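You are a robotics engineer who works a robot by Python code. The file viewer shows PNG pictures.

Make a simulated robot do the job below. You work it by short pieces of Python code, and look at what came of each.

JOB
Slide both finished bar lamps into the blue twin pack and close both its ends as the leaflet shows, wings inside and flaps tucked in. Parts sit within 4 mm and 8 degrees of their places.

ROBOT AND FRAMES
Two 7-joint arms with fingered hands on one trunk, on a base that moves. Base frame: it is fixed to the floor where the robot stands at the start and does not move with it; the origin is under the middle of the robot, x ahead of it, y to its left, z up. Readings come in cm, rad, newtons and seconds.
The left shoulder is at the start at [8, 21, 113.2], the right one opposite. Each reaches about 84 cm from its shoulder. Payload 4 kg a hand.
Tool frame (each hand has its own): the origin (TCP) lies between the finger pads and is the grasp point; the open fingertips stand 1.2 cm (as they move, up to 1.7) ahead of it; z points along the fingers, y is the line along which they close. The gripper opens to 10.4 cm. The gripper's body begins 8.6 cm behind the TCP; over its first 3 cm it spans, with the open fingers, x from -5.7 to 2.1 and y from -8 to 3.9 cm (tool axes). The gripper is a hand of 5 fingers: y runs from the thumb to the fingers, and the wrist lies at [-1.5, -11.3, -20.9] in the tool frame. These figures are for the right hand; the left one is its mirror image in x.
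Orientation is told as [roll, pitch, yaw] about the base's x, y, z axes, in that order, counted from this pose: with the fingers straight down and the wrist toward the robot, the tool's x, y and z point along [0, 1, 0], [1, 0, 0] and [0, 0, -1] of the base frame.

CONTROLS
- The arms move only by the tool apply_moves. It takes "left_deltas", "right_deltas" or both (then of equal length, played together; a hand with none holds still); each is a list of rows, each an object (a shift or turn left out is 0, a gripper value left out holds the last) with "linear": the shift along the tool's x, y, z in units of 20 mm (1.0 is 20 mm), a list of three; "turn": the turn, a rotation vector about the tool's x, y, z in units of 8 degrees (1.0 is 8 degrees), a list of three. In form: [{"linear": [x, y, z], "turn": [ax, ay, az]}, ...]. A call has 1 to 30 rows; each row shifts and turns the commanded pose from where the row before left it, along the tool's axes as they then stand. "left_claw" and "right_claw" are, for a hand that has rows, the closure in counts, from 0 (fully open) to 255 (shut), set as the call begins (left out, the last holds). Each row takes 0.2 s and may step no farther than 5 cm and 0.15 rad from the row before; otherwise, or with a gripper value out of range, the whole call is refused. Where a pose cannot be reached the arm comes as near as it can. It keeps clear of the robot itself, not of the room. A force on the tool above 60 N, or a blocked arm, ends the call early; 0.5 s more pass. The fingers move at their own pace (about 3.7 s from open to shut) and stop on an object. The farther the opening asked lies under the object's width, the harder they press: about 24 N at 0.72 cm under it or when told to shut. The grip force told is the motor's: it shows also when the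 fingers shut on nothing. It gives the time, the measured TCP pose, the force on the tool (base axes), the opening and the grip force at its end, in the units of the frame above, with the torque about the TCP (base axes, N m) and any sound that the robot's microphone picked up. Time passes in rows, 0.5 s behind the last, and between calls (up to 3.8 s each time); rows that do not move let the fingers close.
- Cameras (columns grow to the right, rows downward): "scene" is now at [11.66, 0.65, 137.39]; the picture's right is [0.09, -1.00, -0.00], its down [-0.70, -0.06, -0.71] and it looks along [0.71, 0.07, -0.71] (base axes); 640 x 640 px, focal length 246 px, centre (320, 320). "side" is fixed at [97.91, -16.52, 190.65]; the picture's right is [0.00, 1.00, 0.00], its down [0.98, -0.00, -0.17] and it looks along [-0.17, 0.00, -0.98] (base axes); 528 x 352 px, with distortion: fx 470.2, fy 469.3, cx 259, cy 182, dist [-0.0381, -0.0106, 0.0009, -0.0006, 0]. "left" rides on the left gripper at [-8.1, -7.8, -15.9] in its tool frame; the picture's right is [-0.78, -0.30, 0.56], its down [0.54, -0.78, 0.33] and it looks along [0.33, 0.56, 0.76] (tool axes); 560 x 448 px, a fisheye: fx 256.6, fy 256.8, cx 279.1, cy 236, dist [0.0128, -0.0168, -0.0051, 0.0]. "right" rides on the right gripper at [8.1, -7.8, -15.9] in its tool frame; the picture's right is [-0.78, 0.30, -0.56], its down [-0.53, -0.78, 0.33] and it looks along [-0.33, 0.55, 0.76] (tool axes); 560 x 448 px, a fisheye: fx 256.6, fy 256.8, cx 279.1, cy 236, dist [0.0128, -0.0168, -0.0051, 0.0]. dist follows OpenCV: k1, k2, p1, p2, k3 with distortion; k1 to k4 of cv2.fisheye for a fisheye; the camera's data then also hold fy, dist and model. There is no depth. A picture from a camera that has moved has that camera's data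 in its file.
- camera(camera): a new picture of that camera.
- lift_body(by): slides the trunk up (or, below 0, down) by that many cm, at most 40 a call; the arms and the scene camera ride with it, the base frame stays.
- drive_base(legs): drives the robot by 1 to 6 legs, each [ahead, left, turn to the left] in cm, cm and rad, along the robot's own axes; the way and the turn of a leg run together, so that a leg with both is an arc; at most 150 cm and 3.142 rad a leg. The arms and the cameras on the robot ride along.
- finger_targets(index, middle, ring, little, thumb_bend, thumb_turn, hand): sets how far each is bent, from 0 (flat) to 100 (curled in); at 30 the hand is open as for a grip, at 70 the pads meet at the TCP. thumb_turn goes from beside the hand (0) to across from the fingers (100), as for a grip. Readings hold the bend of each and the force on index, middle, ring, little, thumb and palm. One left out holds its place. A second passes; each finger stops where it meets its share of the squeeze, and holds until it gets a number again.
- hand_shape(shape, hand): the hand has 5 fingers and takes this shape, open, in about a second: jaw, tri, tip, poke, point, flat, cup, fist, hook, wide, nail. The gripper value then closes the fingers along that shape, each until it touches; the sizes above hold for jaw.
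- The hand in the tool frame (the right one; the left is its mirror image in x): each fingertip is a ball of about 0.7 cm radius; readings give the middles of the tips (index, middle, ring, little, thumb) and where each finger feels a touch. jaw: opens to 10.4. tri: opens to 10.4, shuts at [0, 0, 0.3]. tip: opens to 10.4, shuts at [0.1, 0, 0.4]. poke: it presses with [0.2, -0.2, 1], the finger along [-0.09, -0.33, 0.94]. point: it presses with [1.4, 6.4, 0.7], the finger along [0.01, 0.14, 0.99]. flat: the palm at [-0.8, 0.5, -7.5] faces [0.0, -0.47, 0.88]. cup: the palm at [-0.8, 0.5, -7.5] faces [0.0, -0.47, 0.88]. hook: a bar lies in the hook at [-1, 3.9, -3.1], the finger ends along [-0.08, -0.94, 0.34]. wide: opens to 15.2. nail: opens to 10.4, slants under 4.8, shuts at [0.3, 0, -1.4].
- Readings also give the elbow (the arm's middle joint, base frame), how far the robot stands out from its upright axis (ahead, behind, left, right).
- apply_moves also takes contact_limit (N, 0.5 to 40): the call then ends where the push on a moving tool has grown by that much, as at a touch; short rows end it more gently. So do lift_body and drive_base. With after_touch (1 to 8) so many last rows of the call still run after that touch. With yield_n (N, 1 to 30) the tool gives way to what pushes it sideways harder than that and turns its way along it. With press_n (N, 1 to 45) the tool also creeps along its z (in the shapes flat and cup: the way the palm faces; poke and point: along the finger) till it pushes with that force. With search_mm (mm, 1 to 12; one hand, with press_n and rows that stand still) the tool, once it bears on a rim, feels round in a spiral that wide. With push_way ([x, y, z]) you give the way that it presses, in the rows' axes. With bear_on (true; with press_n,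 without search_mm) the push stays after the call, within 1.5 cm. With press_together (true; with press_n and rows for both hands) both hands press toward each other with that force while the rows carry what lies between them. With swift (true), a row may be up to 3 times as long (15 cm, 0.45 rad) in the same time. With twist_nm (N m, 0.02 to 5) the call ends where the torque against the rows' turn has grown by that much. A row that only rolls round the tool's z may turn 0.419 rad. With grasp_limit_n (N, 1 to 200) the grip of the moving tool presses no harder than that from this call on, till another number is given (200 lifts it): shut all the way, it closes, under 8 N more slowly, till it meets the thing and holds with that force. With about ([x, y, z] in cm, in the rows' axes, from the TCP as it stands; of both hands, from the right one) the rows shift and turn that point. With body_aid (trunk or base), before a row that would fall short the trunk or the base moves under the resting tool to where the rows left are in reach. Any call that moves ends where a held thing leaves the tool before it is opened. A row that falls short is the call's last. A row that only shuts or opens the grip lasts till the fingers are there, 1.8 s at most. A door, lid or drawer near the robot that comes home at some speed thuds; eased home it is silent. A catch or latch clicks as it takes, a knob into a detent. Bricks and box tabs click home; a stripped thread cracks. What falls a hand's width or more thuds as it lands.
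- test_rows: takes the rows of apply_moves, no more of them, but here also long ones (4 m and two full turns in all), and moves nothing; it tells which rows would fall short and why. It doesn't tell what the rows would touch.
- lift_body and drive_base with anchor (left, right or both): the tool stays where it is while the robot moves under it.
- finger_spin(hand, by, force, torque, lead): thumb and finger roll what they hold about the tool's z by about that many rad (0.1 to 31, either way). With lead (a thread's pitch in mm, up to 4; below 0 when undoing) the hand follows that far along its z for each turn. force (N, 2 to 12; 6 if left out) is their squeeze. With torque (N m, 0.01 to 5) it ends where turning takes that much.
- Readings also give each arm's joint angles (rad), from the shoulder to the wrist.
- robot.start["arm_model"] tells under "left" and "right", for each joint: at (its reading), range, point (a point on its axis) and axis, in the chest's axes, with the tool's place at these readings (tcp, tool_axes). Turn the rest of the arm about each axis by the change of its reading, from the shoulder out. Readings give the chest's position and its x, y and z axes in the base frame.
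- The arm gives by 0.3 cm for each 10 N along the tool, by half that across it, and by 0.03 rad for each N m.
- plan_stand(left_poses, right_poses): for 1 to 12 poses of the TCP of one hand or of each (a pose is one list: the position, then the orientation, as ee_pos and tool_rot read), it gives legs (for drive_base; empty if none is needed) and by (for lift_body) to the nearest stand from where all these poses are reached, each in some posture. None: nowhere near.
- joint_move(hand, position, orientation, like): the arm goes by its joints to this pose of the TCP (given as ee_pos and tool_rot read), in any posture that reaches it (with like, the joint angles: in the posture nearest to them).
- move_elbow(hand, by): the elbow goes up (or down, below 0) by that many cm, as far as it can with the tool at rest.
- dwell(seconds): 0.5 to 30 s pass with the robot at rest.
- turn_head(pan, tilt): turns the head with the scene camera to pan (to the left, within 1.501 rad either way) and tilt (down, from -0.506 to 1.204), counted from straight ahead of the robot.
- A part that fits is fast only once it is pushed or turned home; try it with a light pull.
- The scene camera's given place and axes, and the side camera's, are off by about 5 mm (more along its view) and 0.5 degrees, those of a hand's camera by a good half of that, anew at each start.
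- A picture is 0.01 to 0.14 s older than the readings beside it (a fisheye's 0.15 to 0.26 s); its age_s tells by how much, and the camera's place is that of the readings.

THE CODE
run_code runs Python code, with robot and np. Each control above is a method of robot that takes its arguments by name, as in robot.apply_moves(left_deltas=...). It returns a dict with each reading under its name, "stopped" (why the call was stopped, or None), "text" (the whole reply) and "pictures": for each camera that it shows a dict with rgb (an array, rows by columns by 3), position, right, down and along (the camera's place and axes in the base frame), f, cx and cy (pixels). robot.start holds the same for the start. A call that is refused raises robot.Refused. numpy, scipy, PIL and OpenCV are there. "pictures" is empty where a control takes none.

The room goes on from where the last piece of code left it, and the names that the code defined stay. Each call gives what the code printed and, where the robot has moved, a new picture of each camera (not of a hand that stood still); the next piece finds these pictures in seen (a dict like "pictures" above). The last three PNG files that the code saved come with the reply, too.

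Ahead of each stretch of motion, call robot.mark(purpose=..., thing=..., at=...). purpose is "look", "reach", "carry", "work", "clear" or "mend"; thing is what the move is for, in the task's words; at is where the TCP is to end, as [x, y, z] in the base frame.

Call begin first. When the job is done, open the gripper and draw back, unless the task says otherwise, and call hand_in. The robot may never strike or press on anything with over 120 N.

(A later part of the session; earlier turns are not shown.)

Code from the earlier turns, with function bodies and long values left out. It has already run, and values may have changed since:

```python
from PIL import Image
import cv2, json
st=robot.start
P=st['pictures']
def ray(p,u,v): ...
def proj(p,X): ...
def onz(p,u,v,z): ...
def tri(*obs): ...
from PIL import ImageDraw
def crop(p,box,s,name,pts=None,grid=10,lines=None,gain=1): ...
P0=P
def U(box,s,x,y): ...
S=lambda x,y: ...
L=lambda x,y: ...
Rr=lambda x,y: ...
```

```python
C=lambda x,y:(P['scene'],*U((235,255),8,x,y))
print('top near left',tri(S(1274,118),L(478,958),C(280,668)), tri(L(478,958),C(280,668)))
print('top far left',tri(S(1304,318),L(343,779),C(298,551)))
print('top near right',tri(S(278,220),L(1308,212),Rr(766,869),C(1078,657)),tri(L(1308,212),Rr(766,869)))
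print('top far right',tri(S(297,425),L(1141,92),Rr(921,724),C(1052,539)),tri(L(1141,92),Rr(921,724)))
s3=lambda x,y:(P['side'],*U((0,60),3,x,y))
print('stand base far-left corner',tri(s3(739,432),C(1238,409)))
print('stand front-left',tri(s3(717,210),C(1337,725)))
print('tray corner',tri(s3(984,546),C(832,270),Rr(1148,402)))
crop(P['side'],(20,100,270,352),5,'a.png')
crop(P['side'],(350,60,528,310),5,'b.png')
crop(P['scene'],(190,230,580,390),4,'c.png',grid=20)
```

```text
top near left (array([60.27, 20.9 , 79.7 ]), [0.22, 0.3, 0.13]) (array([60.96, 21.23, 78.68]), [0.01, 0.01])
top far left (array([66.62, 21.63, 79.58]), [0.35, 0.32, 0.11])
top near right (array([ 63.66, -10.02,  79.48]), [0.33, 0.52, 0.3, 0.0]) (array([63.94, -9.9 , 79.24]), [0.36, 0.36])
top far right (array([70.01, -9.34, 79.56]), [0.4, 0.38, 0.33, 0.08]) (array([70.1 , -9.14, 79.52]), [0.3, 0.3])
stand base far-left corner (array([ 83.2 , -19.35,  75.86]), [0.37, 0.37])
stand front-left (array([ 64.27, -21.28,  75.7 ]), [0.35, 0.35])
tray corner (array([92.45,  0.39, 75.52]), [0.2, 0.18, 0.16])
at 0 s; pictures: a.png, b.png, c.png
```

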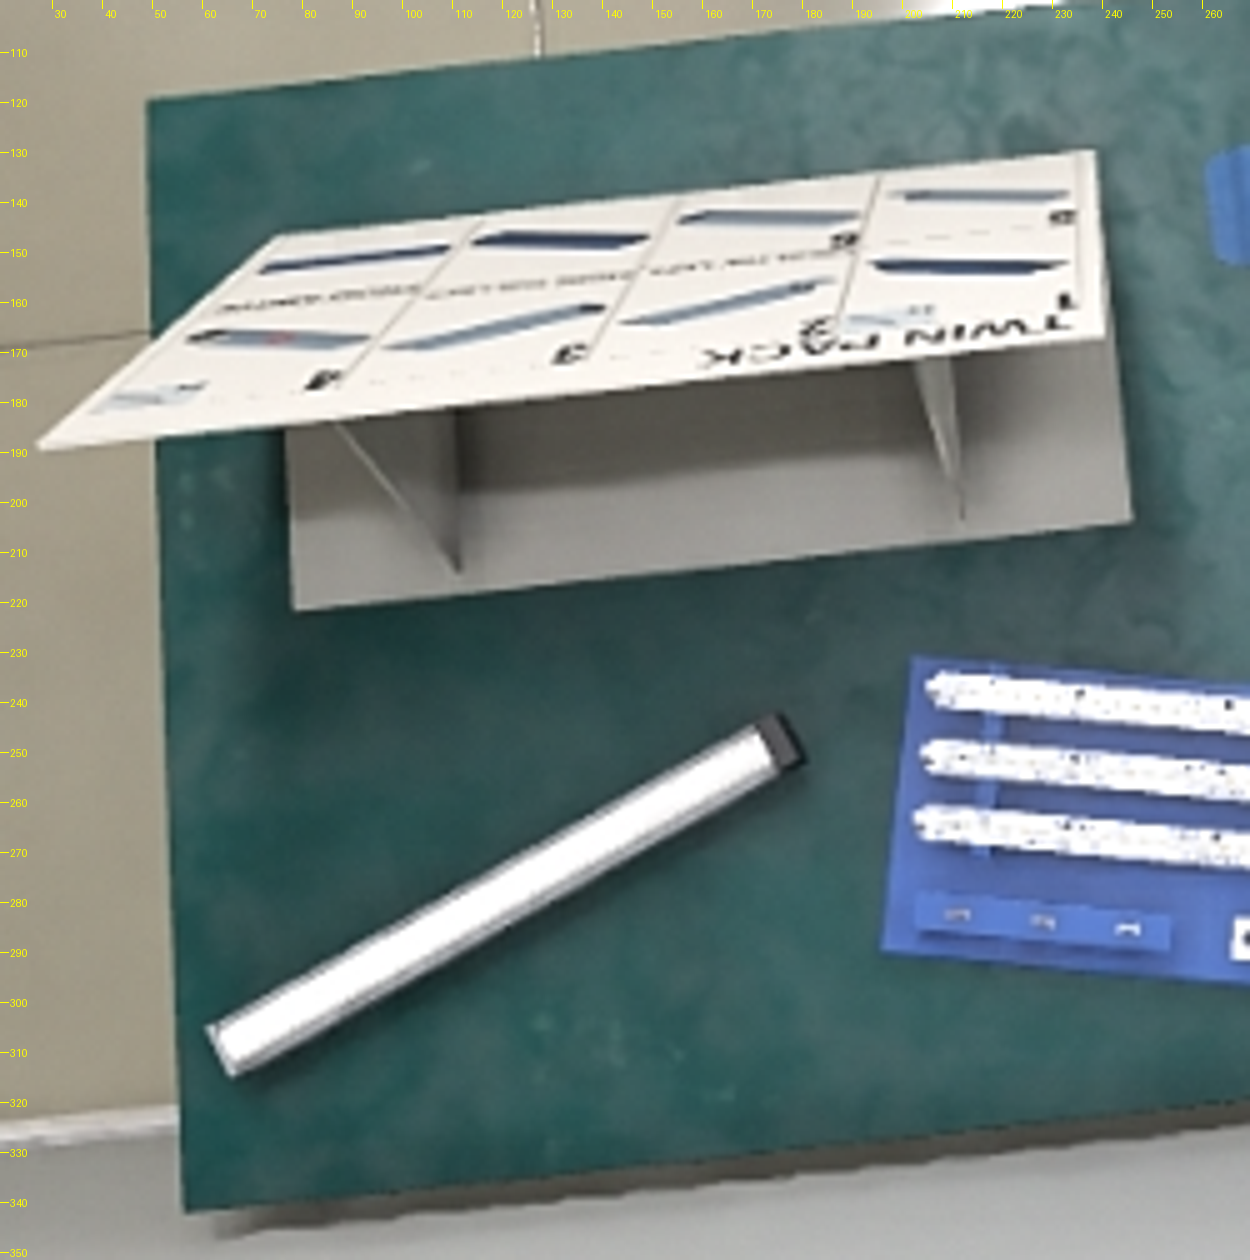

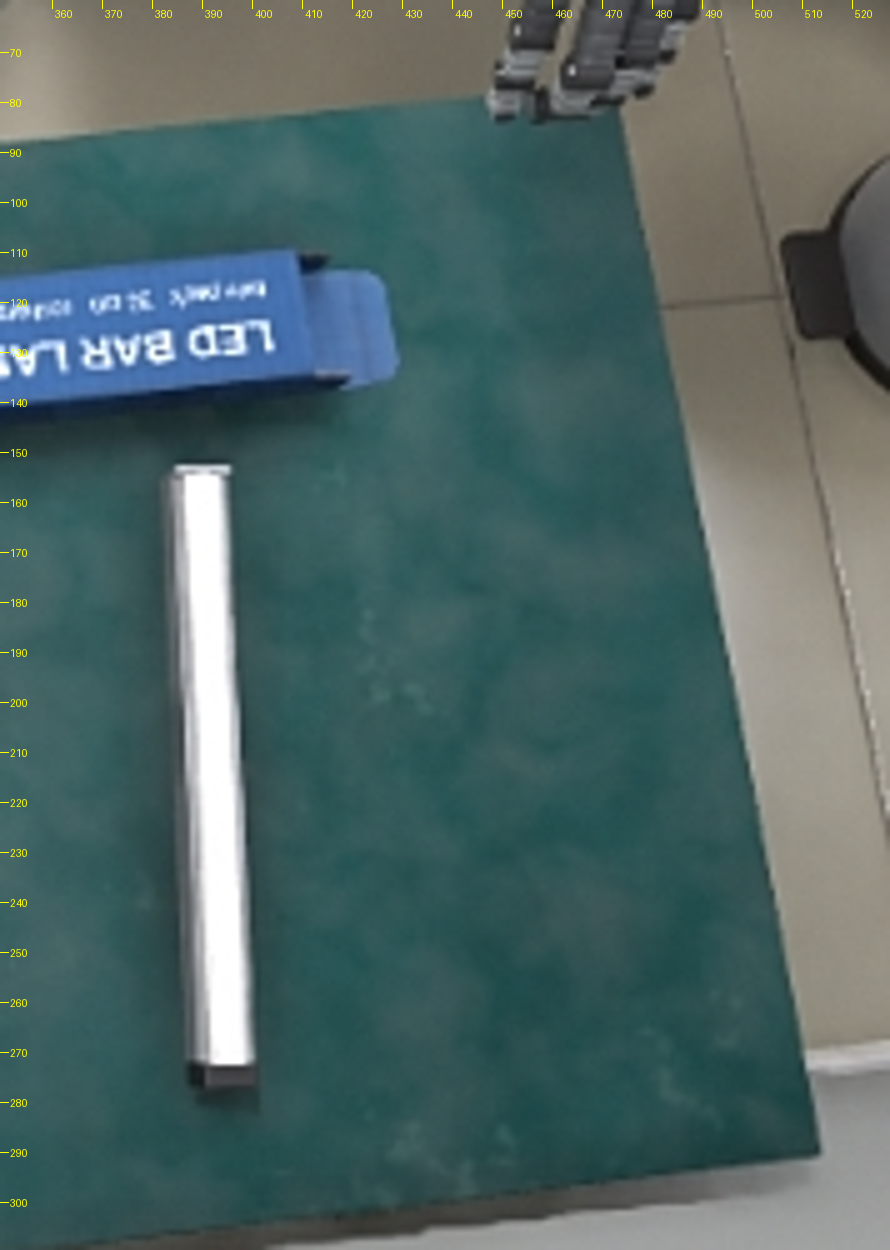

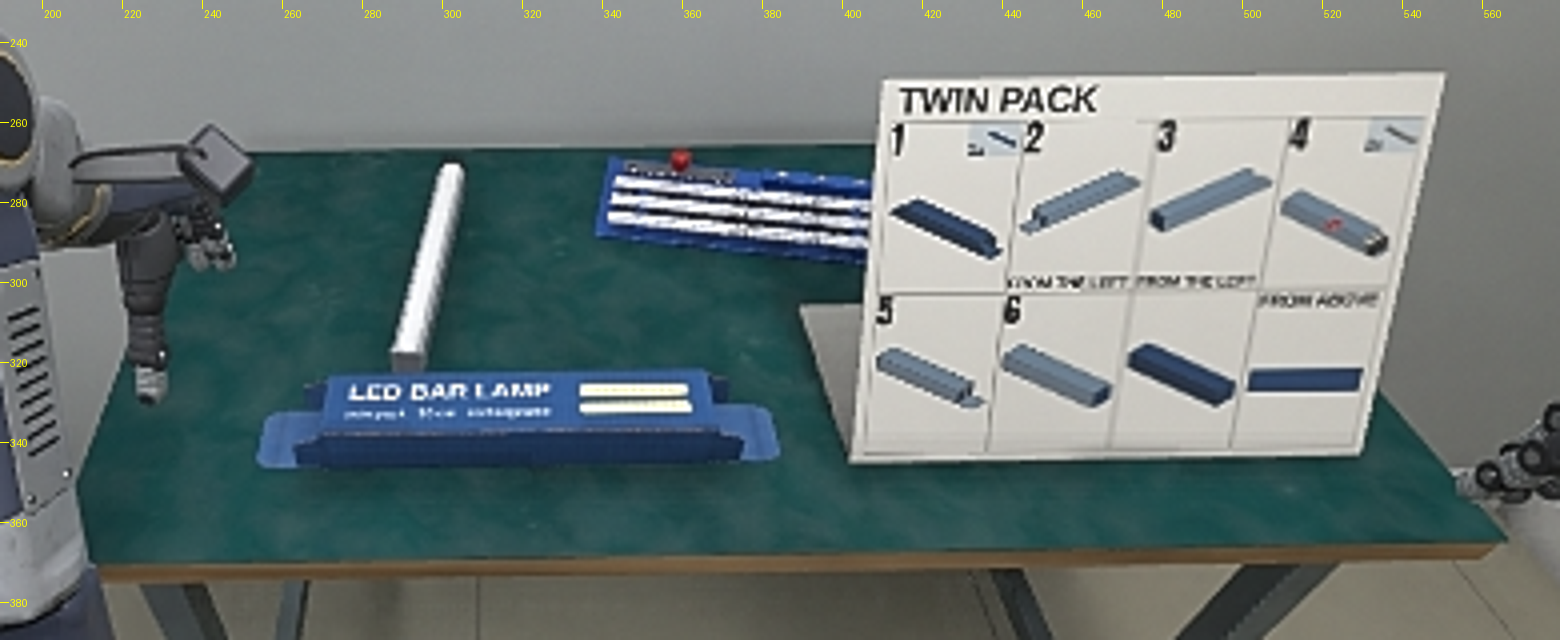

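```python
A=lambda x,y:(P['side'],*U((20,100),5,x,y))
B=lambda x,y:(P['side'],*U((350,60),5,x,y))
Cc=lambda x,y:(P['scene'],*U((190,230),4,x,y))
print('table near right',tri(A(146,100),Cc(1507,540)))
print('leaf top left',tri(A(1106,337),Cc(882,78),(P['right'],*U((150,0),5,497,68))))
print('leaf top right',tri(A(36,446),Cc(1446,72),(P['right'],*U((150,0),5,1273,697))))
print('leaf bot right',tri(A(275,236),Cc(1362,455)))
print('leaf bot left',tri(A(1096,150),Cc(849,462),(P['right'],*U((150,0),5,77,700))))
ZT=75.3
for n,o in dict(nr=A(146,100),fr=A(184,1213),fl=B(821,1153),nl=B(621,110),nl2=B(485,98),sb1=A(293,610),sb2=A(1133,520),tray1=A(912,656),tray2=A(881,948),tray3=s3(984,546),tray4=s3(971,724)).items(): print(n,onz(*o,ZT))
print('left corner',tri((P['left'],215,177),B(821,1153)))
for n,o in dict(a1=B(174,465),a2=B(231,465),a3=B(204,1085),a4=B(256,1085),b1=A(206,1027),b2=A(233,1078),b3=A(776,712),b4=A(801,762)).items(): print(n,onz(*o,78.0))
for n,o in dict(fl1=L(250,980),fl2=L(350,1125),crl=L(290,935),crl2=L(410,1090),wb=L(450,1060)).items(): print(n,onz(*o,ZT))
for n,o in dict(tip=Rr(1010,1030),cr=Rr(960,1010),wb=Rr(828,1026),side=Rr(400,830)).items(): print(n,onz(*o,ZT))
for n,o in dict(tipR=S(92,370),crR=S(148,370),tipL=S(1430,245),crL=S(1385,245)).items(): print(n,onz(*o,ZT))
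```

```text
table near right (array([ 61.39, -70.07,  75.39]), [0.41, 0.41])
leaf top left (array([ 79.32, -19.79, 101.47]), [0.22, 0.24, 0.03])
leaf top right (array([ 83.59, -61.29, 101.61]), [0.19, 0.42, 0.24])
leaf bot right (array([ 68.7 , -62.75,  75.9 ]), [0.3, 0.3])
leaf bot left (array([ 64.28, -21.36,  75.56]), [0.25, 0.39, 0.17])
nr [ 61.12 -70.52  75.3 ]
fr [116.19 -64.71  75.3 ]
fl [104.5   45.37  75.3 ]
nl [50.99 39.88 75.3 ]
nl2 [50.37 32.68 75.3 ]
sb1 [ 87.43 -61.13  75.3 ]
sb2 [ 83.04 -19.66  75.3 ]
tray1 [ 89.73 -30.47  75.3 ]
tray2 [103.75 -31.72  75.3 ]
tray3 [92.46  0.21 75.3 ]
tray4 [106.59  -1.19  75.3 ]
left corner (array([104.49,  46.12,  74.71]), [0.38, 0.38])
a1 [70.79 14.49 78.  ]
a2 [70.79 17.32 78.  ]
a3 [100.88  14.47  78.  ]
a4 [100.9   16.95  78.  ]
b1 [107.31 -63.05  78.  ]
b2 [109.63 -61.63  78.  ]
b3 [ 92.58 -36.58  78.  ]
b4 [ 94.95 -35.33  78.  ]
fl1 [65.6  27.66 75.3 ]
fl2 [60.23 26.8  75.3 ]
crl [66.13 26.02 75.3 ]
crl2 [60.22 24.9  75.3 ]
wb [60.36 23.57 75.3 ]
tip [ 66.97 -15.72  75.3 ]
cr [ 66.62 -14.38  75.3 ]
wb [ 63.98 -12.33  75.3 ]
side [61.69  1.13 75.3 ]
tipR [ 67.03 -15.93  75.3 ]
crR [ 67.03 -14.15  75.3 ]
tipL [62.93 26.95 75.3 ]
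crL [62.93 25.49 75.3 ]
at 0 s; pictures: none, as the robot has not moved
```

```python
import time
from scipy.spatial.transform import Rotation as Ro, Slerp
from scipy.optimize import least_squares
R0=np.array([[0,1,0],[1,0,0],[0,0,-1.]]).T
rad=np.radians; deg=np.degrees
def Rof(rpy): return Ro.from_euler('xyz',rpy).as_matrix()@R0
def rpy_of(R): return Ro.from_matrix(R@R0.T).as_euler('xyz')
def Rd(r,p,y): return Rof(rad([r,p,y]))
last=dict(st)
def upd(r):
    for k,v in r.items():
        if k!='pictures': last[k]=v
    return r
def pose(h): return np.array(last[h+'_ee_pos'],float),Rof(last[h+'_tool_rot'])
AM=st['arm_model']
def fk(h,q):
    m=AM[h]; R=np.eye(3); t=np.zeros(3); pts=[]
    for i in range(7):
        p=np.array(m['point'][i]); a=np.array(m['axis'][i]); a=a/np.linalg.norm(a)
        pts.append(R@p+t)
        Ri=Ro.from_rotvec(a*(q[i]-m['at'][i])).as_matrix()
        t=R@(p-Ri@p)+t; R=R@Ri
    return R@np.array(m['tcp'])+t, R@np.array(m['tool_axes']).T, np.array(pts)
def Rz(a): return Ro.from_euler('z',a).as_matrix()
def ik(h,p,R,base=(0,0,0,113.28),q0=None,w=0.02):
    Rb=Rz(base[2]); c=np.array([base[0],base[1],base[3]])+Rb@np.array([.4,-.1,0])
    pl=Rb.T@(np.array(p)-c); Rl=Rb.T@R
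    rg=np.array(AM[h]['range']); q0=np.array(last[h+'_joint angles'] if q0 is None else q0)
    q0=np.clip(q0,rg[:,0]+1e-3,rg[:,1]-1e-3)
    def f(q):
        a,b,_=fk(h,q); return np.r_[a-pl,20*Ro.from_matrix(b@Rl.T).as_rotvec(),w*(q-q0)]
    s=least_squares(f,q0,bounds=(rg[:,0],rg[:,1]))
    a,b,pts=fk(h,s.x)
    return s.x,np.linalg.norm(s.fun[:6]),pts@Rb.T+c
def smooth(s): return s*s*(3-2*s)
def path(p0,Ra,wps,n=None,step=3.0,ang=0.11,round_=2,ease=True):
    """wps: list of (p,R); returns list of poses on a rounded path"""
    ps=[np.array(p0,float)]+[np.array(w[0],float) for w in wps]; Rs=[Ra]
    for w in wps: Rs.append(Rs[-1] if w[1] is None else w[1])
    seg=[max(np.linalg.norm(ps[i+1]-ps[i])/step,np.linalg.norm(Ro.from_matrix(Rs[i].T@Rs[i+1]).as_rotvec())/ang,1e-3) for i in range(len(wps))]
    T=np.r_[0,np.cumsum(seg)]
    if n is None: n=max(1,int(np.ceil(T[-1]*(1.15 if ease else 1))))
    s=np.arange(n+1)/n
    if ease: s=0.6*s+0.4*smooth(s)
    s=np.clip(s*T[-1],0,T[-1])
    Pp=np.stack([np.interp(s,T,[p[k] for p in ps]) for k in range(3)],1)
    for _ in range(round_ if len(wps)>1 else 0):
        Pp[1:-1]=.25*Pp[:-2]+.5*Pp[1:-1]+.25*Pp[2:]
    RR=Slerp(T,Ro.from_matrix(np.array(Rs)))(s).as_matrix()
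    return list(zip(Pp,RR))
def rows_of(ps):
    return [dict(linear=[float(x) for x in a[1].T@(b[0]-a[0])/2],turn=[float(x) for x in Ro.from_matrix(a[1].T@b[1]).as_rotvec()/rad(8)]) for a,b in zip(ps[:-1],ps[1:])]
def show(r,hs=('left','right')):
    print('t',r.get('t'),'stopped:',r.get('stopped'))
    for h in hs:
        print(h,'pos',last[h+'_ee_pos'],'rot',deg(last[h+'_tool_rot']).round(1),'F',last[h+'_ft_force'],'T',last[h+'_wrist_torque'],'w',last[h+'_gripper_width'],'gf',last[h+'_finger_force'],'ff',last[h+'_finger forces'],'q',last[h+'_joint angles'],'elb',last[h+'_elbow'])
    for l in r['text'].split('\n'):
        if not l.startswith(('left_','right_','t:','trunk','stands','chest axes','head')) or 'touch' in l: print('  |',l)
# room
print('base front',tri((P['scene'],299,512),(P['side'],327,67)),tri((P['scene'],354,517),(P['side'],275,66)))
print('base side',tri((P['scene'],249,560),(P['side'],364,28)),tri((P['scene'],397,575),(P['side'],239,26)))
print('wall',onz(P['side'],25,324,0),onz(P['side'],520,269,0),'right wall',onz(P['scene'],570,368,0),onz(P['scene'],635,436,0))
print('legs',onz(P['scene'],260,438,0),onz(P['scene'],452,434,0))
BC=np.array([65.15,5.8,77.5])
for bx in (0,8):
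  print('base',bx)
  for nm,h,p,R in [('grasp','right',BC,Rd(0,0,6.2)),('turned','right',BC+[-1,0,0],Rd(0,0,51)),('wing','left',[51.5,17,77.3],Rd(-45,0,51)),('opt2','left',[51.5,17,79],Rd(0,-45,-39)),('opt2low','left',[48,20,73],Rd(0,-75,-39))]:
    q,e,pts=ik(h,p,R,(bx,0,0,113.28)); print(nm,q,round(e,2),'elb',pts[3],'wr',pts[5],'z',R[:,2])
crop(P['left'],(100,150,360,400),5,'a.png',gain=1.4)
```

```text
base front (array([24.92,  9.45, 24.85]), [0.21, 0.21]) (array([ 25.14, -10.24,  26.25]), [0.12, 0.12])
base side (array([11.1 , 23.09, 28.97]), [0.14, 0.14]) (array([ 11.83, -23.01,  31.28]), [0.64, 0.64])
wall [ 121.31 -109.2     0.  ] [100.46  89.13   0.  ] right wall [ 119.2  -155.64    0.  ] [  76.42 -163.24    0.  ]
legs [57.12 37.19  0.  ] [ 68.57 -65.67   0.  ]
base 0
grasp [-0.11  1.11 -1.18  0.78  0.51 -1.03  0.86] 0.0 elb [ 34.83 -20.03  99.48] wr [54.03  3.08 98.42] z [ 0.  0. -1.]
turned [-0.01  1.1  -1.06  0.71  1.11 -0.9  -0.36] 0.0 elb [ 34.5  -22.49  98.91] wr [58.17 -3.96 98.42] z [ 0.  0. -1.]
wing [ 0.14 -0.11 -0.23  1.86 -0.28 -0.81  1.34] 0.0 elb [ 3.   20.71 83.67] wr [32.04 18.16 91.02] z [ 0.55 -0.44 -0.71]
opt2 [ 0.27  0.03  0.14  1.55  1.4  -1.1  -1.48] 0.0 elb [ 7.32 20.42 83.24] wr [34.72 32.53 85.77] z [ 0.55 -0.44 -0.71]
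opt2low [ 0.11  0.14  0.61  0.83  1.92 -1.61 -2.23] 0.0 elb [10.81 20.09 83.36] wr [30.97 35.74 67.46] z [ 0.75 -0.61 -0.26]
base 8
grasp [ 0.03  0.96 -1.23  1.2   0.35 -1.25  1.01] 0.0 elb [ 40.39 -23.58  95.71] wr [54.03  3.08 98.42] z [ 0.  0. -1.]
turned [ 0.19  0.95 -1.19  1.17  0.9  -0.98 -0.06] 0.0 elb [ 39.47 -27.31  95.4 ] wr [58.17 -3.96 98.42] z [ 0.  0. -1.]
wing [ 0.52 -0.48 -0.45  2.06 -0.22 -0.65  1.05] 0.0 elb [ 2.47 14.08 87.43] wr [32.04 18.16 91.03] z [ 0.55 -0.44 -0.71]
opt2 [ 0.53 -0.21  0.02  1.76  1.43 -1.23 -1.54] 0.0 elb [ 9.16 16.77 84.36] wr [34.72 32.53 85.77] z [ 0.55 -0.44 -0.71]
opt2low [ 0.65 -0.09  0.11  1.02  1.96 -1.7  -2.2 ] 0.0 elb [12.77 18.03 83.56] wr [30.97 35.74 67.46] z [ 0.75 -0.61 -0.26]
at 0 s; pictures: a.png
```

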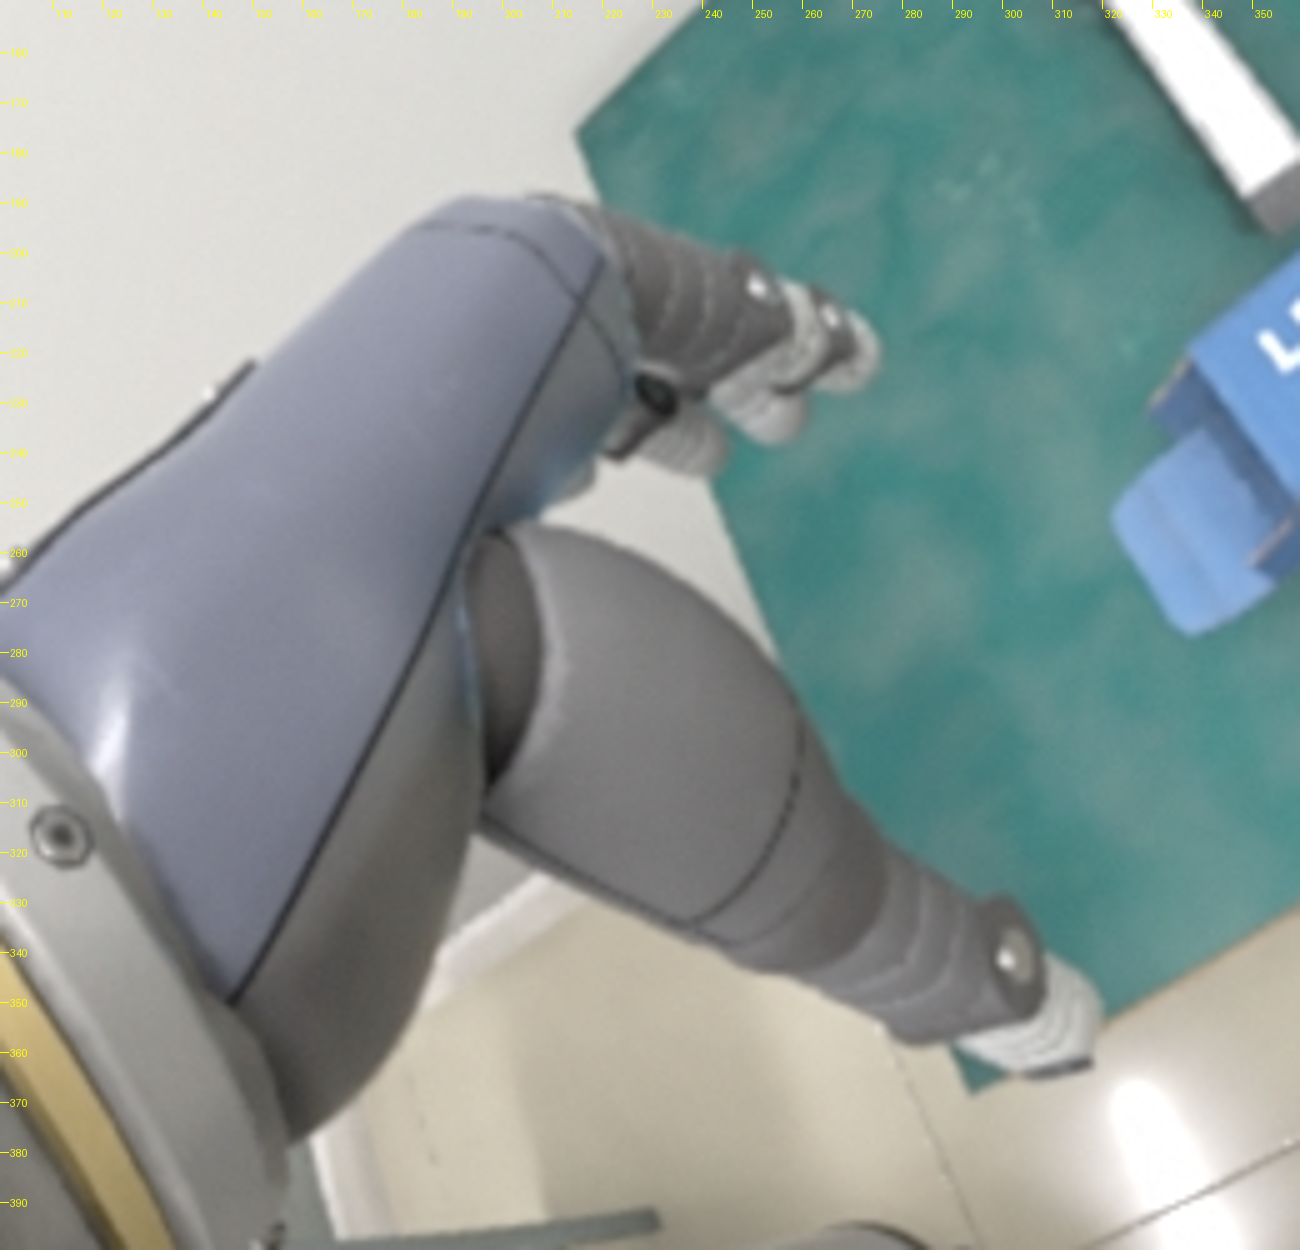

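```python
CMD={}
def start_pose(h):
    p,R=pose(h)
    if h in CMD:
        pc,Rc=CMD[h]
        if np.linalg.norm(pc-p)<0.35 and np.linalg.norm(Ro.from_matrix(Rc.T@R).as_rotvec())<0.02: return pc,Rc
    return p,R
def plan(left=None,right=None,n=None,hold=0,meas=False,**kw):
    W={h:w for h,w in (('left',left),('right',right)) if w is not None}
    sp={h:(pose(h) if meas else start_pose(h)) for h in W}
    if n is None: n=max(len(path(*sp[h],w,**kw))-1 for h,w in W.items())
    ps={h:path(*sp[h],w,n=n,**kw) for h,w in W.items()}
    return {h:p+[p[-1]]*hold for h,p in ps.items()}
def test(ps):
    r=robot.test_rows(**{h+'_deltas':rows_of(p) for h,p in ps.items()}); print('n',len(list(ps.values())[0])-1,r['text'][:600]); return r
LOG=[]
def run(ps,quiet=False,**kw):
    r=upd(robot.apply_moves(**{h+'_deltas':rows_of(p) for h,p in ps.items()},**kw))
    LOG.append(r)
    for h,p in ps.items():
        if r['stopped'] or 'press_n' in kw or 'yield_n' in kw: CMD.pop(h,None)
        else: CMD[h]=p[-1]
        if not quiet: print(h,'err',pose(h)[0]-p[-1][0],deg(Ro.from_matrix(pose(h)[1]@p[-1][1].T).as_rotvec()))
    if not quiet: show(r,list(ps))
    return r
def mark(purpose,thing,at): robot.mark(purpose=purpose,thing=thing,at=[float(x) for x in at])
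def tips(h):
    p,R=pose(h); return np.array(last[h+'_fingertips'])@R.T+p
def dirv(a): return np.array([np.cos(rad(a)),np.sin(rad(a)),0])
Z=np.array([0,0,1.])
pre=np.array([65.1,6.5,84.0])
ps=plan(left=[([47,21.5,87],Rd(-45,0,46))],right=[([60,-2,91],Rd(0,0,5)),(pre,Rd(0,0,6.2))],step=3.5)
test(ps)
```

```text
n 20 every row is in reach
left fingertips at the last pose, as now bent (base frame): [[51.3, 25.3, 87.2], [50.5, 26.2, 85.9], [49.5, 27.3, 85.0], [47.6, 28.7, 85.3], [42.8, 17.2, 86.8]]
right fingertips at the last pose, as now bent (base frame): [[70.6, 7.7, 83.8], [70.9, 6.1, 83.7], [71.1, 4.4, 84.1], [71.0, 2.9, 86.0], [59.0, 5.9, 83.9]]
at 0 s; pictures: scene, side
```

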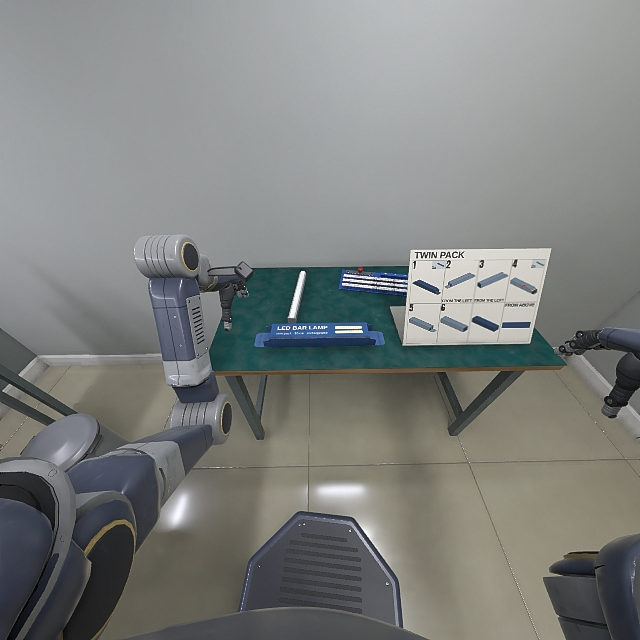

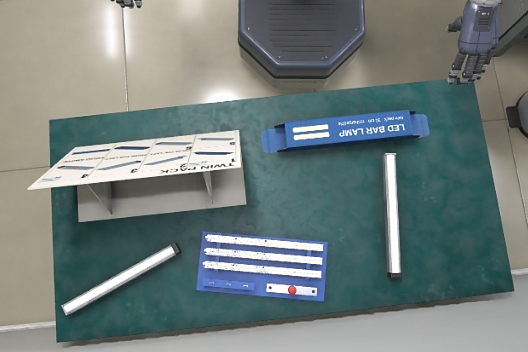

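```python
mark('reach','blue twin pack',pre)
r=run(ps,right_claw=25)
print(last['right_fingertips'])
```

```text
left err [-0.24  0.14  0.03] [ 0.1  -0.06 -0.05]
right err [-0.12 -0.1   0.04] [ 0.03  0.29 -0.24]
t 5.1 stopped: None
left pos [46.76, 21.64, 87.03] rot [-45.   -0.1  46. ] F [0.4, 0.2, -0.1] T [-0.01, 0.01, 0.0] w 10.36 gf 0.1 ff [0.1, 0.0, 0.1, 0.0, 0.0, 0.0] q [-0.024, -0.105, 0.187, 2.217, 0.115, -1.145, 0.93] elb [3.21, 20.81, 83.42]
right pos [64.98, 6.4, 84.04] rot [0.1 0.3 6. ] F [0.8, -0.4, -0.2] T [-0.01, 0.01, 0.0] w 9.55 gf 0.1 ff [0.1, 0.0, 0.0, 0.0, 0.1, 0.0] q [-0.082, 1.234, -1.201, 0.88, 0.602, -1.176, 0.866] elb [36.18, -20.68, 102.64]
  | left joints allow a turn about the tool's z of: [4.189, -1.047]
  | right joints allow a turn about the tool's z of: [0.873, -1.222]
  | robot x, y, heading: [0.01, 0.23, 0.003]
  | chest position: [0.24, 0.02, 113.17]
[[0.58, 5.09, 0.55], [-1.14, 5.4, 0.37], [-2.8, 5.43, 0.01], [-4.28, 5.35, -1.77], [-0.06, -5.48, 0.31]]
at 5 s; pictures: scene, right, left, side
```

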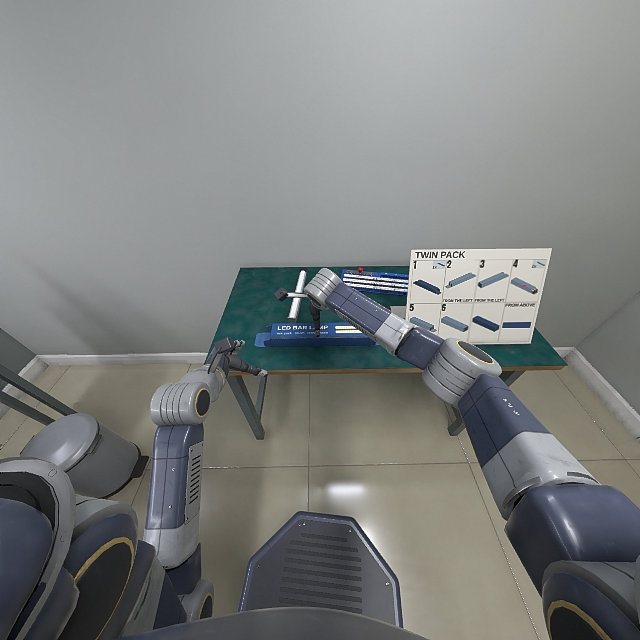

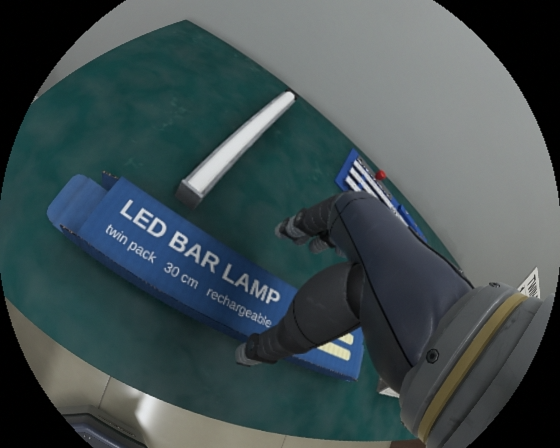

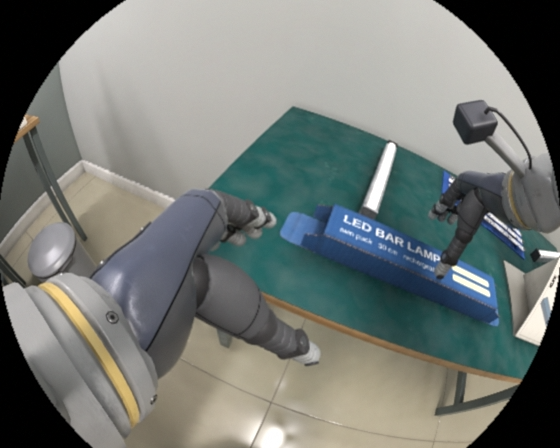

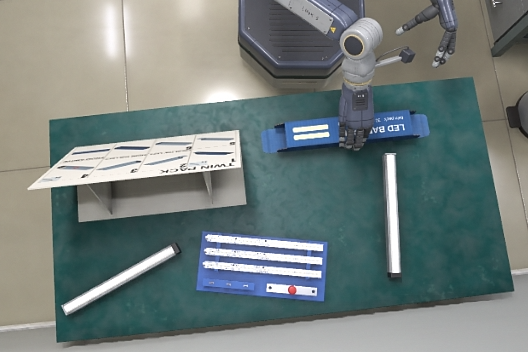

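```python
P1=dict(seen); ST1=dict(last)
crop(P1['right'],(35,150,215,270),8,'a.png',gain=1.6)
crop(P1['left'],(270,190,390,270),12,'b.png',gain=1.4)
im1=crop(P1['left'],(450,250,530,340),8,None,gain=1.4); im2=crop(P1['right'],(320,310,400,400),8,None,gain=1.6)
def hcat(ims,name):
    W=sum(i.width for i in ims); H=max(i.height for i in ims); o=Image.new('RGB',(W,H)); x=0
    for i in ims: o.paste(i,(x,0)); x+=i.width
    o.save(name)
hcat([im1,im2],'c.png')
for h in ('left','right'):
    for PP,SS in ((P0,st),(P1,ST1)):
        p=np.array(SS[h+'_ee_pos']); R=Rof(SS[h+'_tool_rot']); c=PP[h]
        print(h,R.T@(c['position']-p),(R.T@c['along']).round(4).tolist())
```

```text
left [ -8.08  -7.93 -15.92] [0.3356, 0.5571, 0.7597]
left [ -7.98  -7.63 -15.74] [0.3348, 0.5543, 0.7621]
right [  8.05  -7.97 -16.01] [-0.3359, 0.5537, 0.762]
right [  8.11  -7.76 -15.82] [-0.3356, 0.5584, 0.7586]
at 5 s; pictures: a.png, b.png, c.png
```

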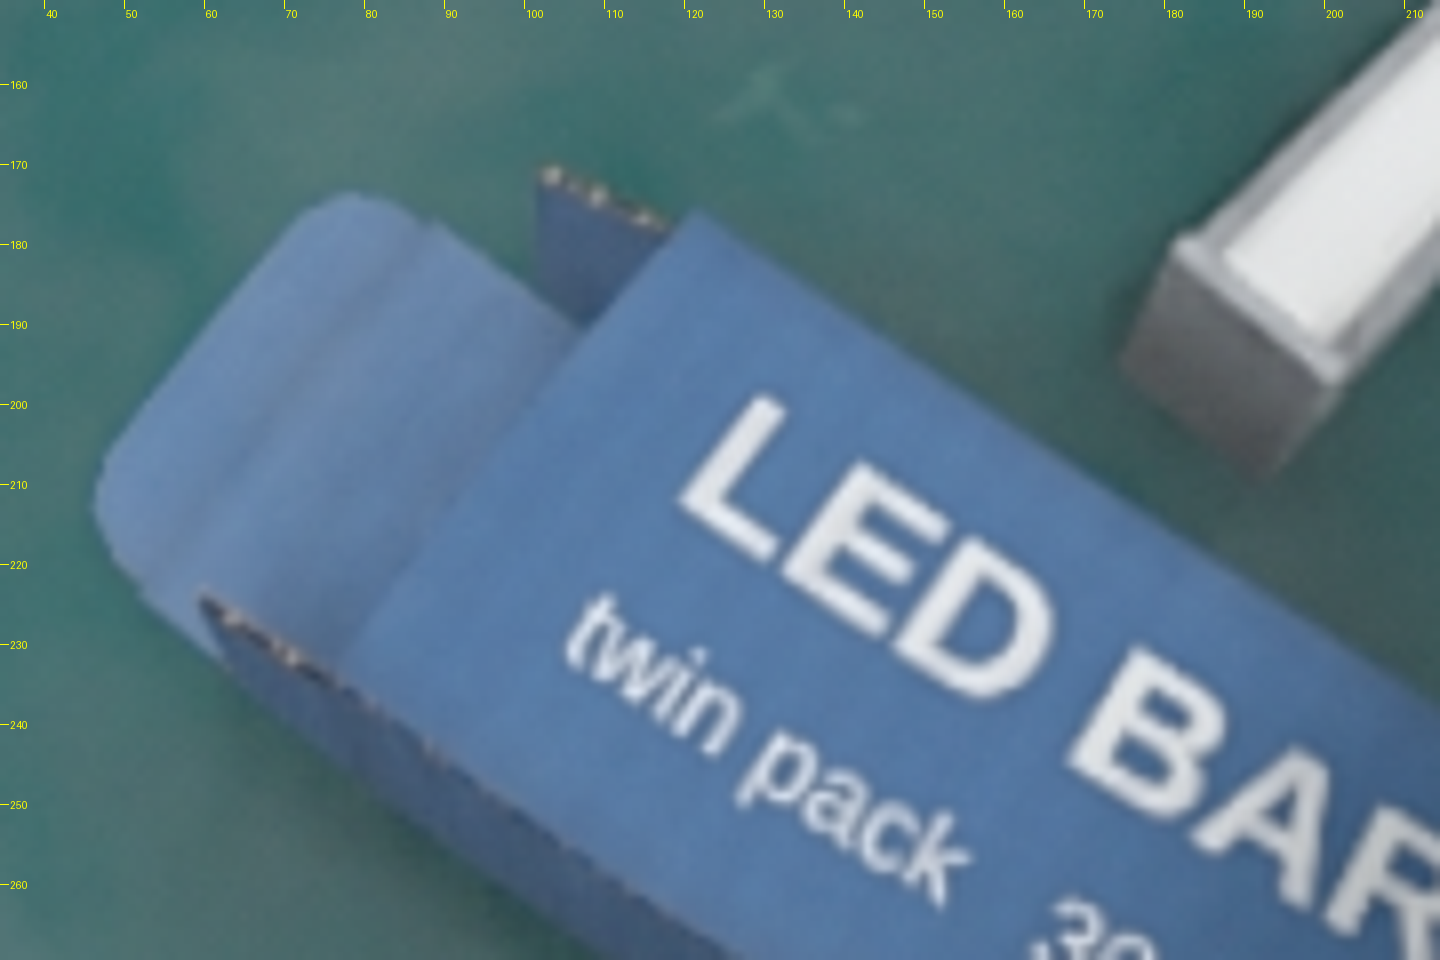

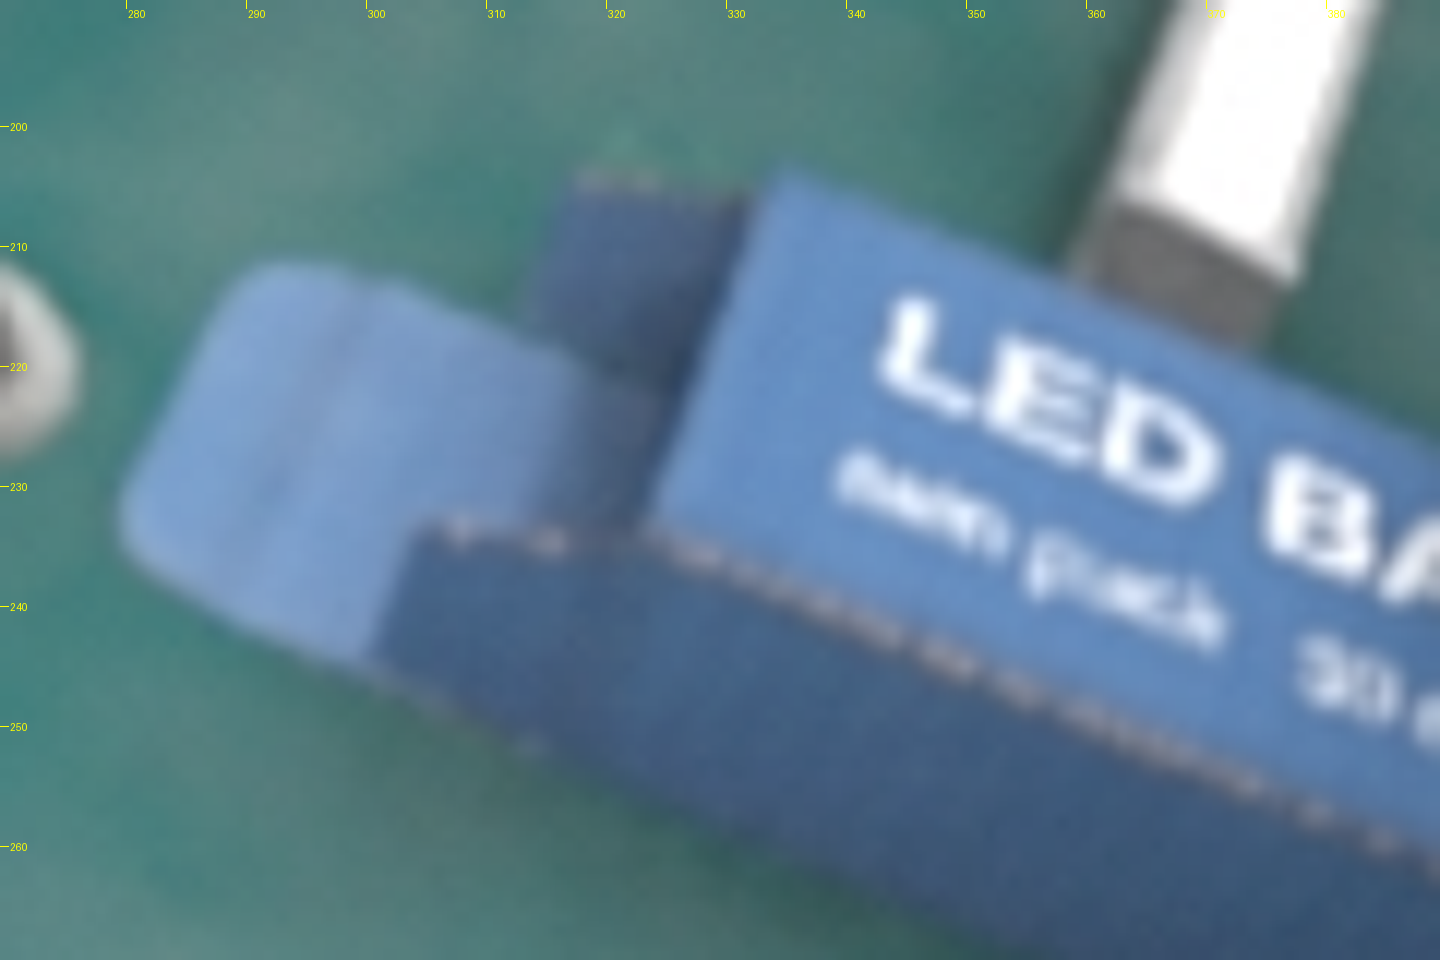

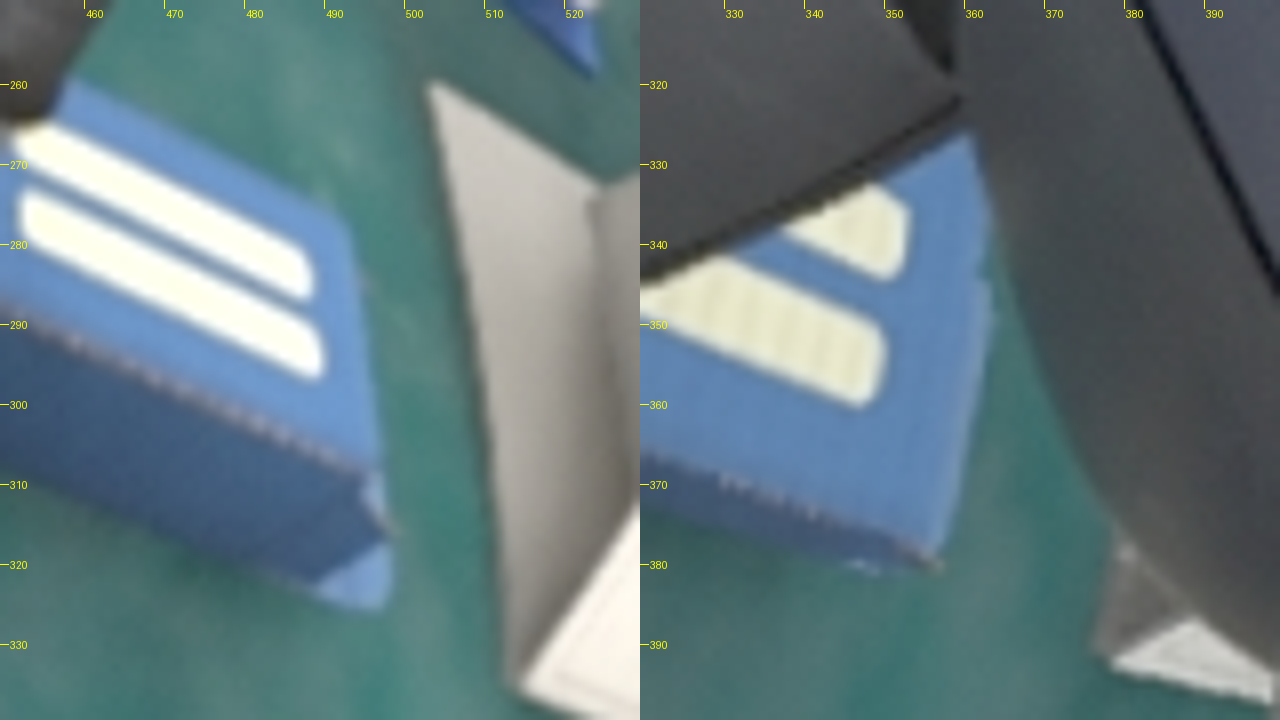

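```python
for h in ('left','right'):
    p,R=CMD[h]; c=P1[h]; print(h,'vs cmd',R.T@(c['position']-p),(R.T@c['along']).round(4).tolist())
CAL={k:np.zeros(6) for k in ('scene','side','left','right')}
def cal(p,nm,c=None):
    c=CAL[nm] if c is None else c
    M=np.array([p['right'],p['down'],p['along']]).T
    M2=M@Ro.from_rotvec(c[3:]).as_matrix(); q=dict(p)
    q.update(position=np.array(p['position'])+M@c[:3],right=M2[:,0],down=M2[:,1],along=M2[:,2]); return q
OBS=[]
def ob(nm,pic,box,s,**pts):
    for k,(x,y) in pts.items(): OBS.append((nm,pic,*U(box,s,x,y),k))
# box points: b<pose>_<name>; t=top corner,w=wing tip top,v=wing tip bottom,c=crease corner ; N/F near/far ; L/R
ob('side',P0['side'],(250,95),8,b0_tNL=(1274,118),b0_tFL=(1304,318),b0_tNR=(278,220),b0_tFR=(297,425),b0_wFL=(1358,321),b0_wNL=(1328,128),b0_wNR=(194,247),b0_wFR=(217,440),la1=(1081,466),la2=(1169,466))
ob('left',P0['left'],(280,90),6,b0_tNL=(480,962),b0_tFL=(343,779),b0_tNR=(1308,212),b0_tFR=(1141,92),b0_wFL=(299,850),b0_wNL=(418,1038),b0_wNR=(1345,205),b0_wFR=(1180,88),la1=(492,542),la2=(413,596))
ob('right',P0['right'],(40,5),9,b0_tNR=(766,869),b0_tFR=(921,724),b0_wNR=(835,948),b0_wFR=(989,805),la1=(380,418),la2=(325,384),b0_vNR=(828,1026),tray=(1148,402))
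ob('scene',P0['scene'],(235,255),8,b0_tNL=(280,668),b0_tFL=(298,551),b0_tNR=(1078,657),b0_tFR=(1052,539),sbl=(1238,409),tray=(832,270),la1=(490,503),la2=(422,503))
ob('right',P1['right'],(35,150),8,b0_tFL=(697,206),b0_tNL=(328,676),b0_wFL=(537,171),b0_wNL=(199,597),la2=(1174,243),la1=(1335,384),la2b=(1117,362),la1b=(1264,484),b0_cFL=(432,219),b0_cNL=(139,592))
ob('left',P1['left'],(270,190),12,b0_tFL=(782,162),b0_tNL=(640,530),b0_wFL=(566,175),b0_wNL=(420,522),b0_vNL=(366,655),la2=(1117,195),la1=(1296,285))
ob('left',P1['left'],(450,250),8,b0_tFR=(347,219),b0_tNR=(381,476),sbl=(428,80))
ob('side',P0['side'],(20,100),5,sbl=(1133,520),tnr=(146,100),ltl=(1106,337),ltr=(36,446),lbl=(1096,150))
ob('side',P0['side'],(0,60),3,tray=(984,546)); ob('side',P0['side'],(350,60),5,tfl=(821,1153))
ob('scene',P0['scene'],(190,230),4,tnr=(1507,540),ltl=(882,78),ltr=(1446,72),lbl=(849,462))
ob('right',P0['right'],(150,0),5,ltl=(497,68),ltr=(1273,697),lbl=(77,700))
ob('left',P0['left'],(100,150),5,tfl=(575,130))
DIM=dict(zt=75.1,L=31.0,W=6.4,H=4.3,wl=2.4,wh=3.0,wb=0.4,fl=4.2)
BP={'b0':np.array([65.15,5.8,96.2])}
def boxpt(bp,nm,D):
    s=1 if nm[2]=='L' else -1; f=1 if nm[1]=='F' else -1; u=dirv(bp[2]); w=dirv(bp[2]-90)
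    a,b,h={'t':(0,D['W']/2,D['H']),'b':(0,D['W']/2,0),'w':(D['wl'],D['W']/2-.07,D['wh']),'v':(D['wl'],D['W']/2-.07,D['wb']),'c':(D['fl'],D['W']/2-.1,0.12)}[nm[0]]
    return np.array([bp[0],bp[1],D['zt']+h])+u*s*(D['L']/2+a)+w*f*b
def bundle(verbose=True):
    free=sorted({o[4] for o in OBS if '_' not in o[4]}); cams=list(CAL); bps=list(BP); dk=list(DIM)
    X0=[tri(*[(o[1],o[2],o[3]) for o in OBS if o[4]==k])[0] for k in free]
    x0=np.r_[np.concatenate([CAL[c] for c in cams]),[DIM[k] for k in dk],np.concatenate([BP[b] for b in bps]),np.concatenate(X0)]
    def un(x):
        c={k:x[6*i:6*i+6] for i,k in enumerate(cams)}; j=24
        D=dict(zip(dk,x[j:j+len(dk)])); j+=len(dk)
        b={k:x[j+3*i:j+3*i+3] for i,k in enumerate(bps)}; j+=3*len(bps)
        return c,D,b,{k:x[j+3*i:j+3*i+3] for i,k in enumerate(free)}
    def f(x):
        c,D,b,F=un(x); res=[]; cache={}
        for nm,pic,u,v,k in OBS:
            if id(pic) not in cache: cache[id(pic)]=cal(pic,nm,c[nm])
            X=F[k] if k in F else boxpt(b[k.split('_')[0]],k.split('_')[1],D)
            res+=list((proj(cache[id(pic)],X)[0]-[u,v])/0.5)
        for k in cams:
            s=1 if k in('scene','side') else .55
            res+=list(c[k][:3]/(.4*s))+list(c[k][3:]/(rad(.4)*s))
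        return np.array(res)
    s=least_squares(f,x0,loss='soft_l1',f_scale=1.5,x_scale='jac'); c,D,b,F=un(s.x)
    sd=un(np.sqrt(np.diag(np.linalg.inv(s.jac.T@s.jac))))
    CAL.update(c); DIM.update(D); BP.update(b)
    r=s.fun[:2*len(OBS)].reshape(-1,2)*.5
    print('rms px',np.sqrt((r**2).mean()),[(o[0],o[4],e.round(1).tolist()) for o,e in zip(OBS,r) if abs(e).max()>1.2])
    for k in cams: print(k,c[k][:3],deg(c[k][3:]),'sd',sd[0][k][:3])
    print({k:(round(v,2),round(sd[1][k],2)) for k,v in D.items()}); print(b); print(F); return F
FP=bundle()
```

```text
left vs cmd [ -7.8   -7.73 -15.94] [0.3339, 0.5555, 0.7615]
right vs cmd [  8.04  -7.78 -15.91] [-0.3372, 0.5532, 0.7617]
Traceback (most recent call last):
  File "code10", line 58, in <module>
    FP=bundle()
  File "code10", line 34, in bundle
    X0=[tri(*[(o[1],o[2],o[3]) for o in OBS if o[4]==k])[0] for k in free]
        ~~~^^^^^^^^^^^^^^^^^^^^^^^^^^^^^^^^^^^^^^^^^^^^^
  File "code2", line 38, in tri
    X=np.linalg.solve(A,b)
numpy.linalg.LinAlgError: Singular matrix
at 5 s; pictures: none, as the robot has not moved
```

```python
OBS=[o for o in OBS if o[4] not in('la1b','la2b')]
FP=bundle()
cR=cal(P1['right'],'right'); cL=cal(P1['left'],'left')
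print(onz(cR,*U((35,150),8,1117,362),DIM['zt']),onz(cR,*U((35,150),8,1264,484),DIM['zt']))
print('tongue tip',onz(cR,*U((35,150),8,200,333),DIM['zt']+.12),onz(cL,*U((270,190),12,178,380),DIM['zt']+.12))
print('crease',onz(cR,*U((35,150),8,280,405),DIM['zt']+.12),onz(cL,*U((270,190),12,305,425),DIM['zt']+.12))
print('mouth',(boxpt(BP['b0'],'bNL',DIM)+boxpt(BP['b0'],'bFL',DIM))/2)
im1=crop(cR,(220,190,350,380),6,None,pts=tips('right'),gain=1.6); im2=crop(cL,(200,190,330,380),6,None,pts=tips('left'),gain=1.3); hcat([im1,im2],'a.png')
```

```text
rms px 0.306294801979317 []
scene [ 0.02 -0.07 -0.52] [-0.15 -0.01  0.04] sd [0.26 0.29 0.26]
side [-0.07  0.12 -0.31] [-0.07  0.18 -0.2 ] sd [0.3  0.34 0.27]
left [ 0.24  0.22 -0.1 ] [0.08 0.05 0.23] sd [0.1  0.12 0.18]
right [ 0.07 -0.16  0.39] [ 0.07 -0.11  0.02] sd [0.1  0.11 0.18]
{'zt': (np.float64(75.02), np.float64(0.23)), 'L': (np.float64(31.32), np.float64(0.09)), 'W': (np.float64(6.49), np.float64(0.04)), 'H': (np.float64(4.41), np.float64(0.15)), 'wl': (np.float64(2.34), np.float64(0.04)), 'wh': (np.float64(3.01), np.float64(0.16)), 'wb': (np.float64(0.51), np.float64(0.19)), 'fl': (np.float64(4.32), np.float64(0.09))}
{'b0': array([65.09,  5.81, 96.37])}
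{'la1': array([71.09, 14.92, 77.96]), 'la2': array([71.06, 17.65, 78.07]), 'lbl': array([ 64.42, -21.39,  75.4 ]), 'ltl': array([ 79.5 , -19.83, 101.38]), 'ltr': array([ 83.8 , -61.41, 101.43]), 'sbl': array([ 83.41, -19.27,  75.45]), 'tfl': array([104.7 ,  46.14,  74.99]), 'tnr': array([ 61.48, -70.42,  74.94]), 'tray': array([92.71,  0.56, 75.31])}
[71.04 17.63 75.02] [71.03 14.98 75.02]
tongue tip [62.66 27.26 75.14] [62.78 27.32 75.14]
crease [62.76 25.63 75.14] [63.07 25.64 75.14]
mouth [63.35 21.38 75.02]
at 5 s; pictures: a.png
```

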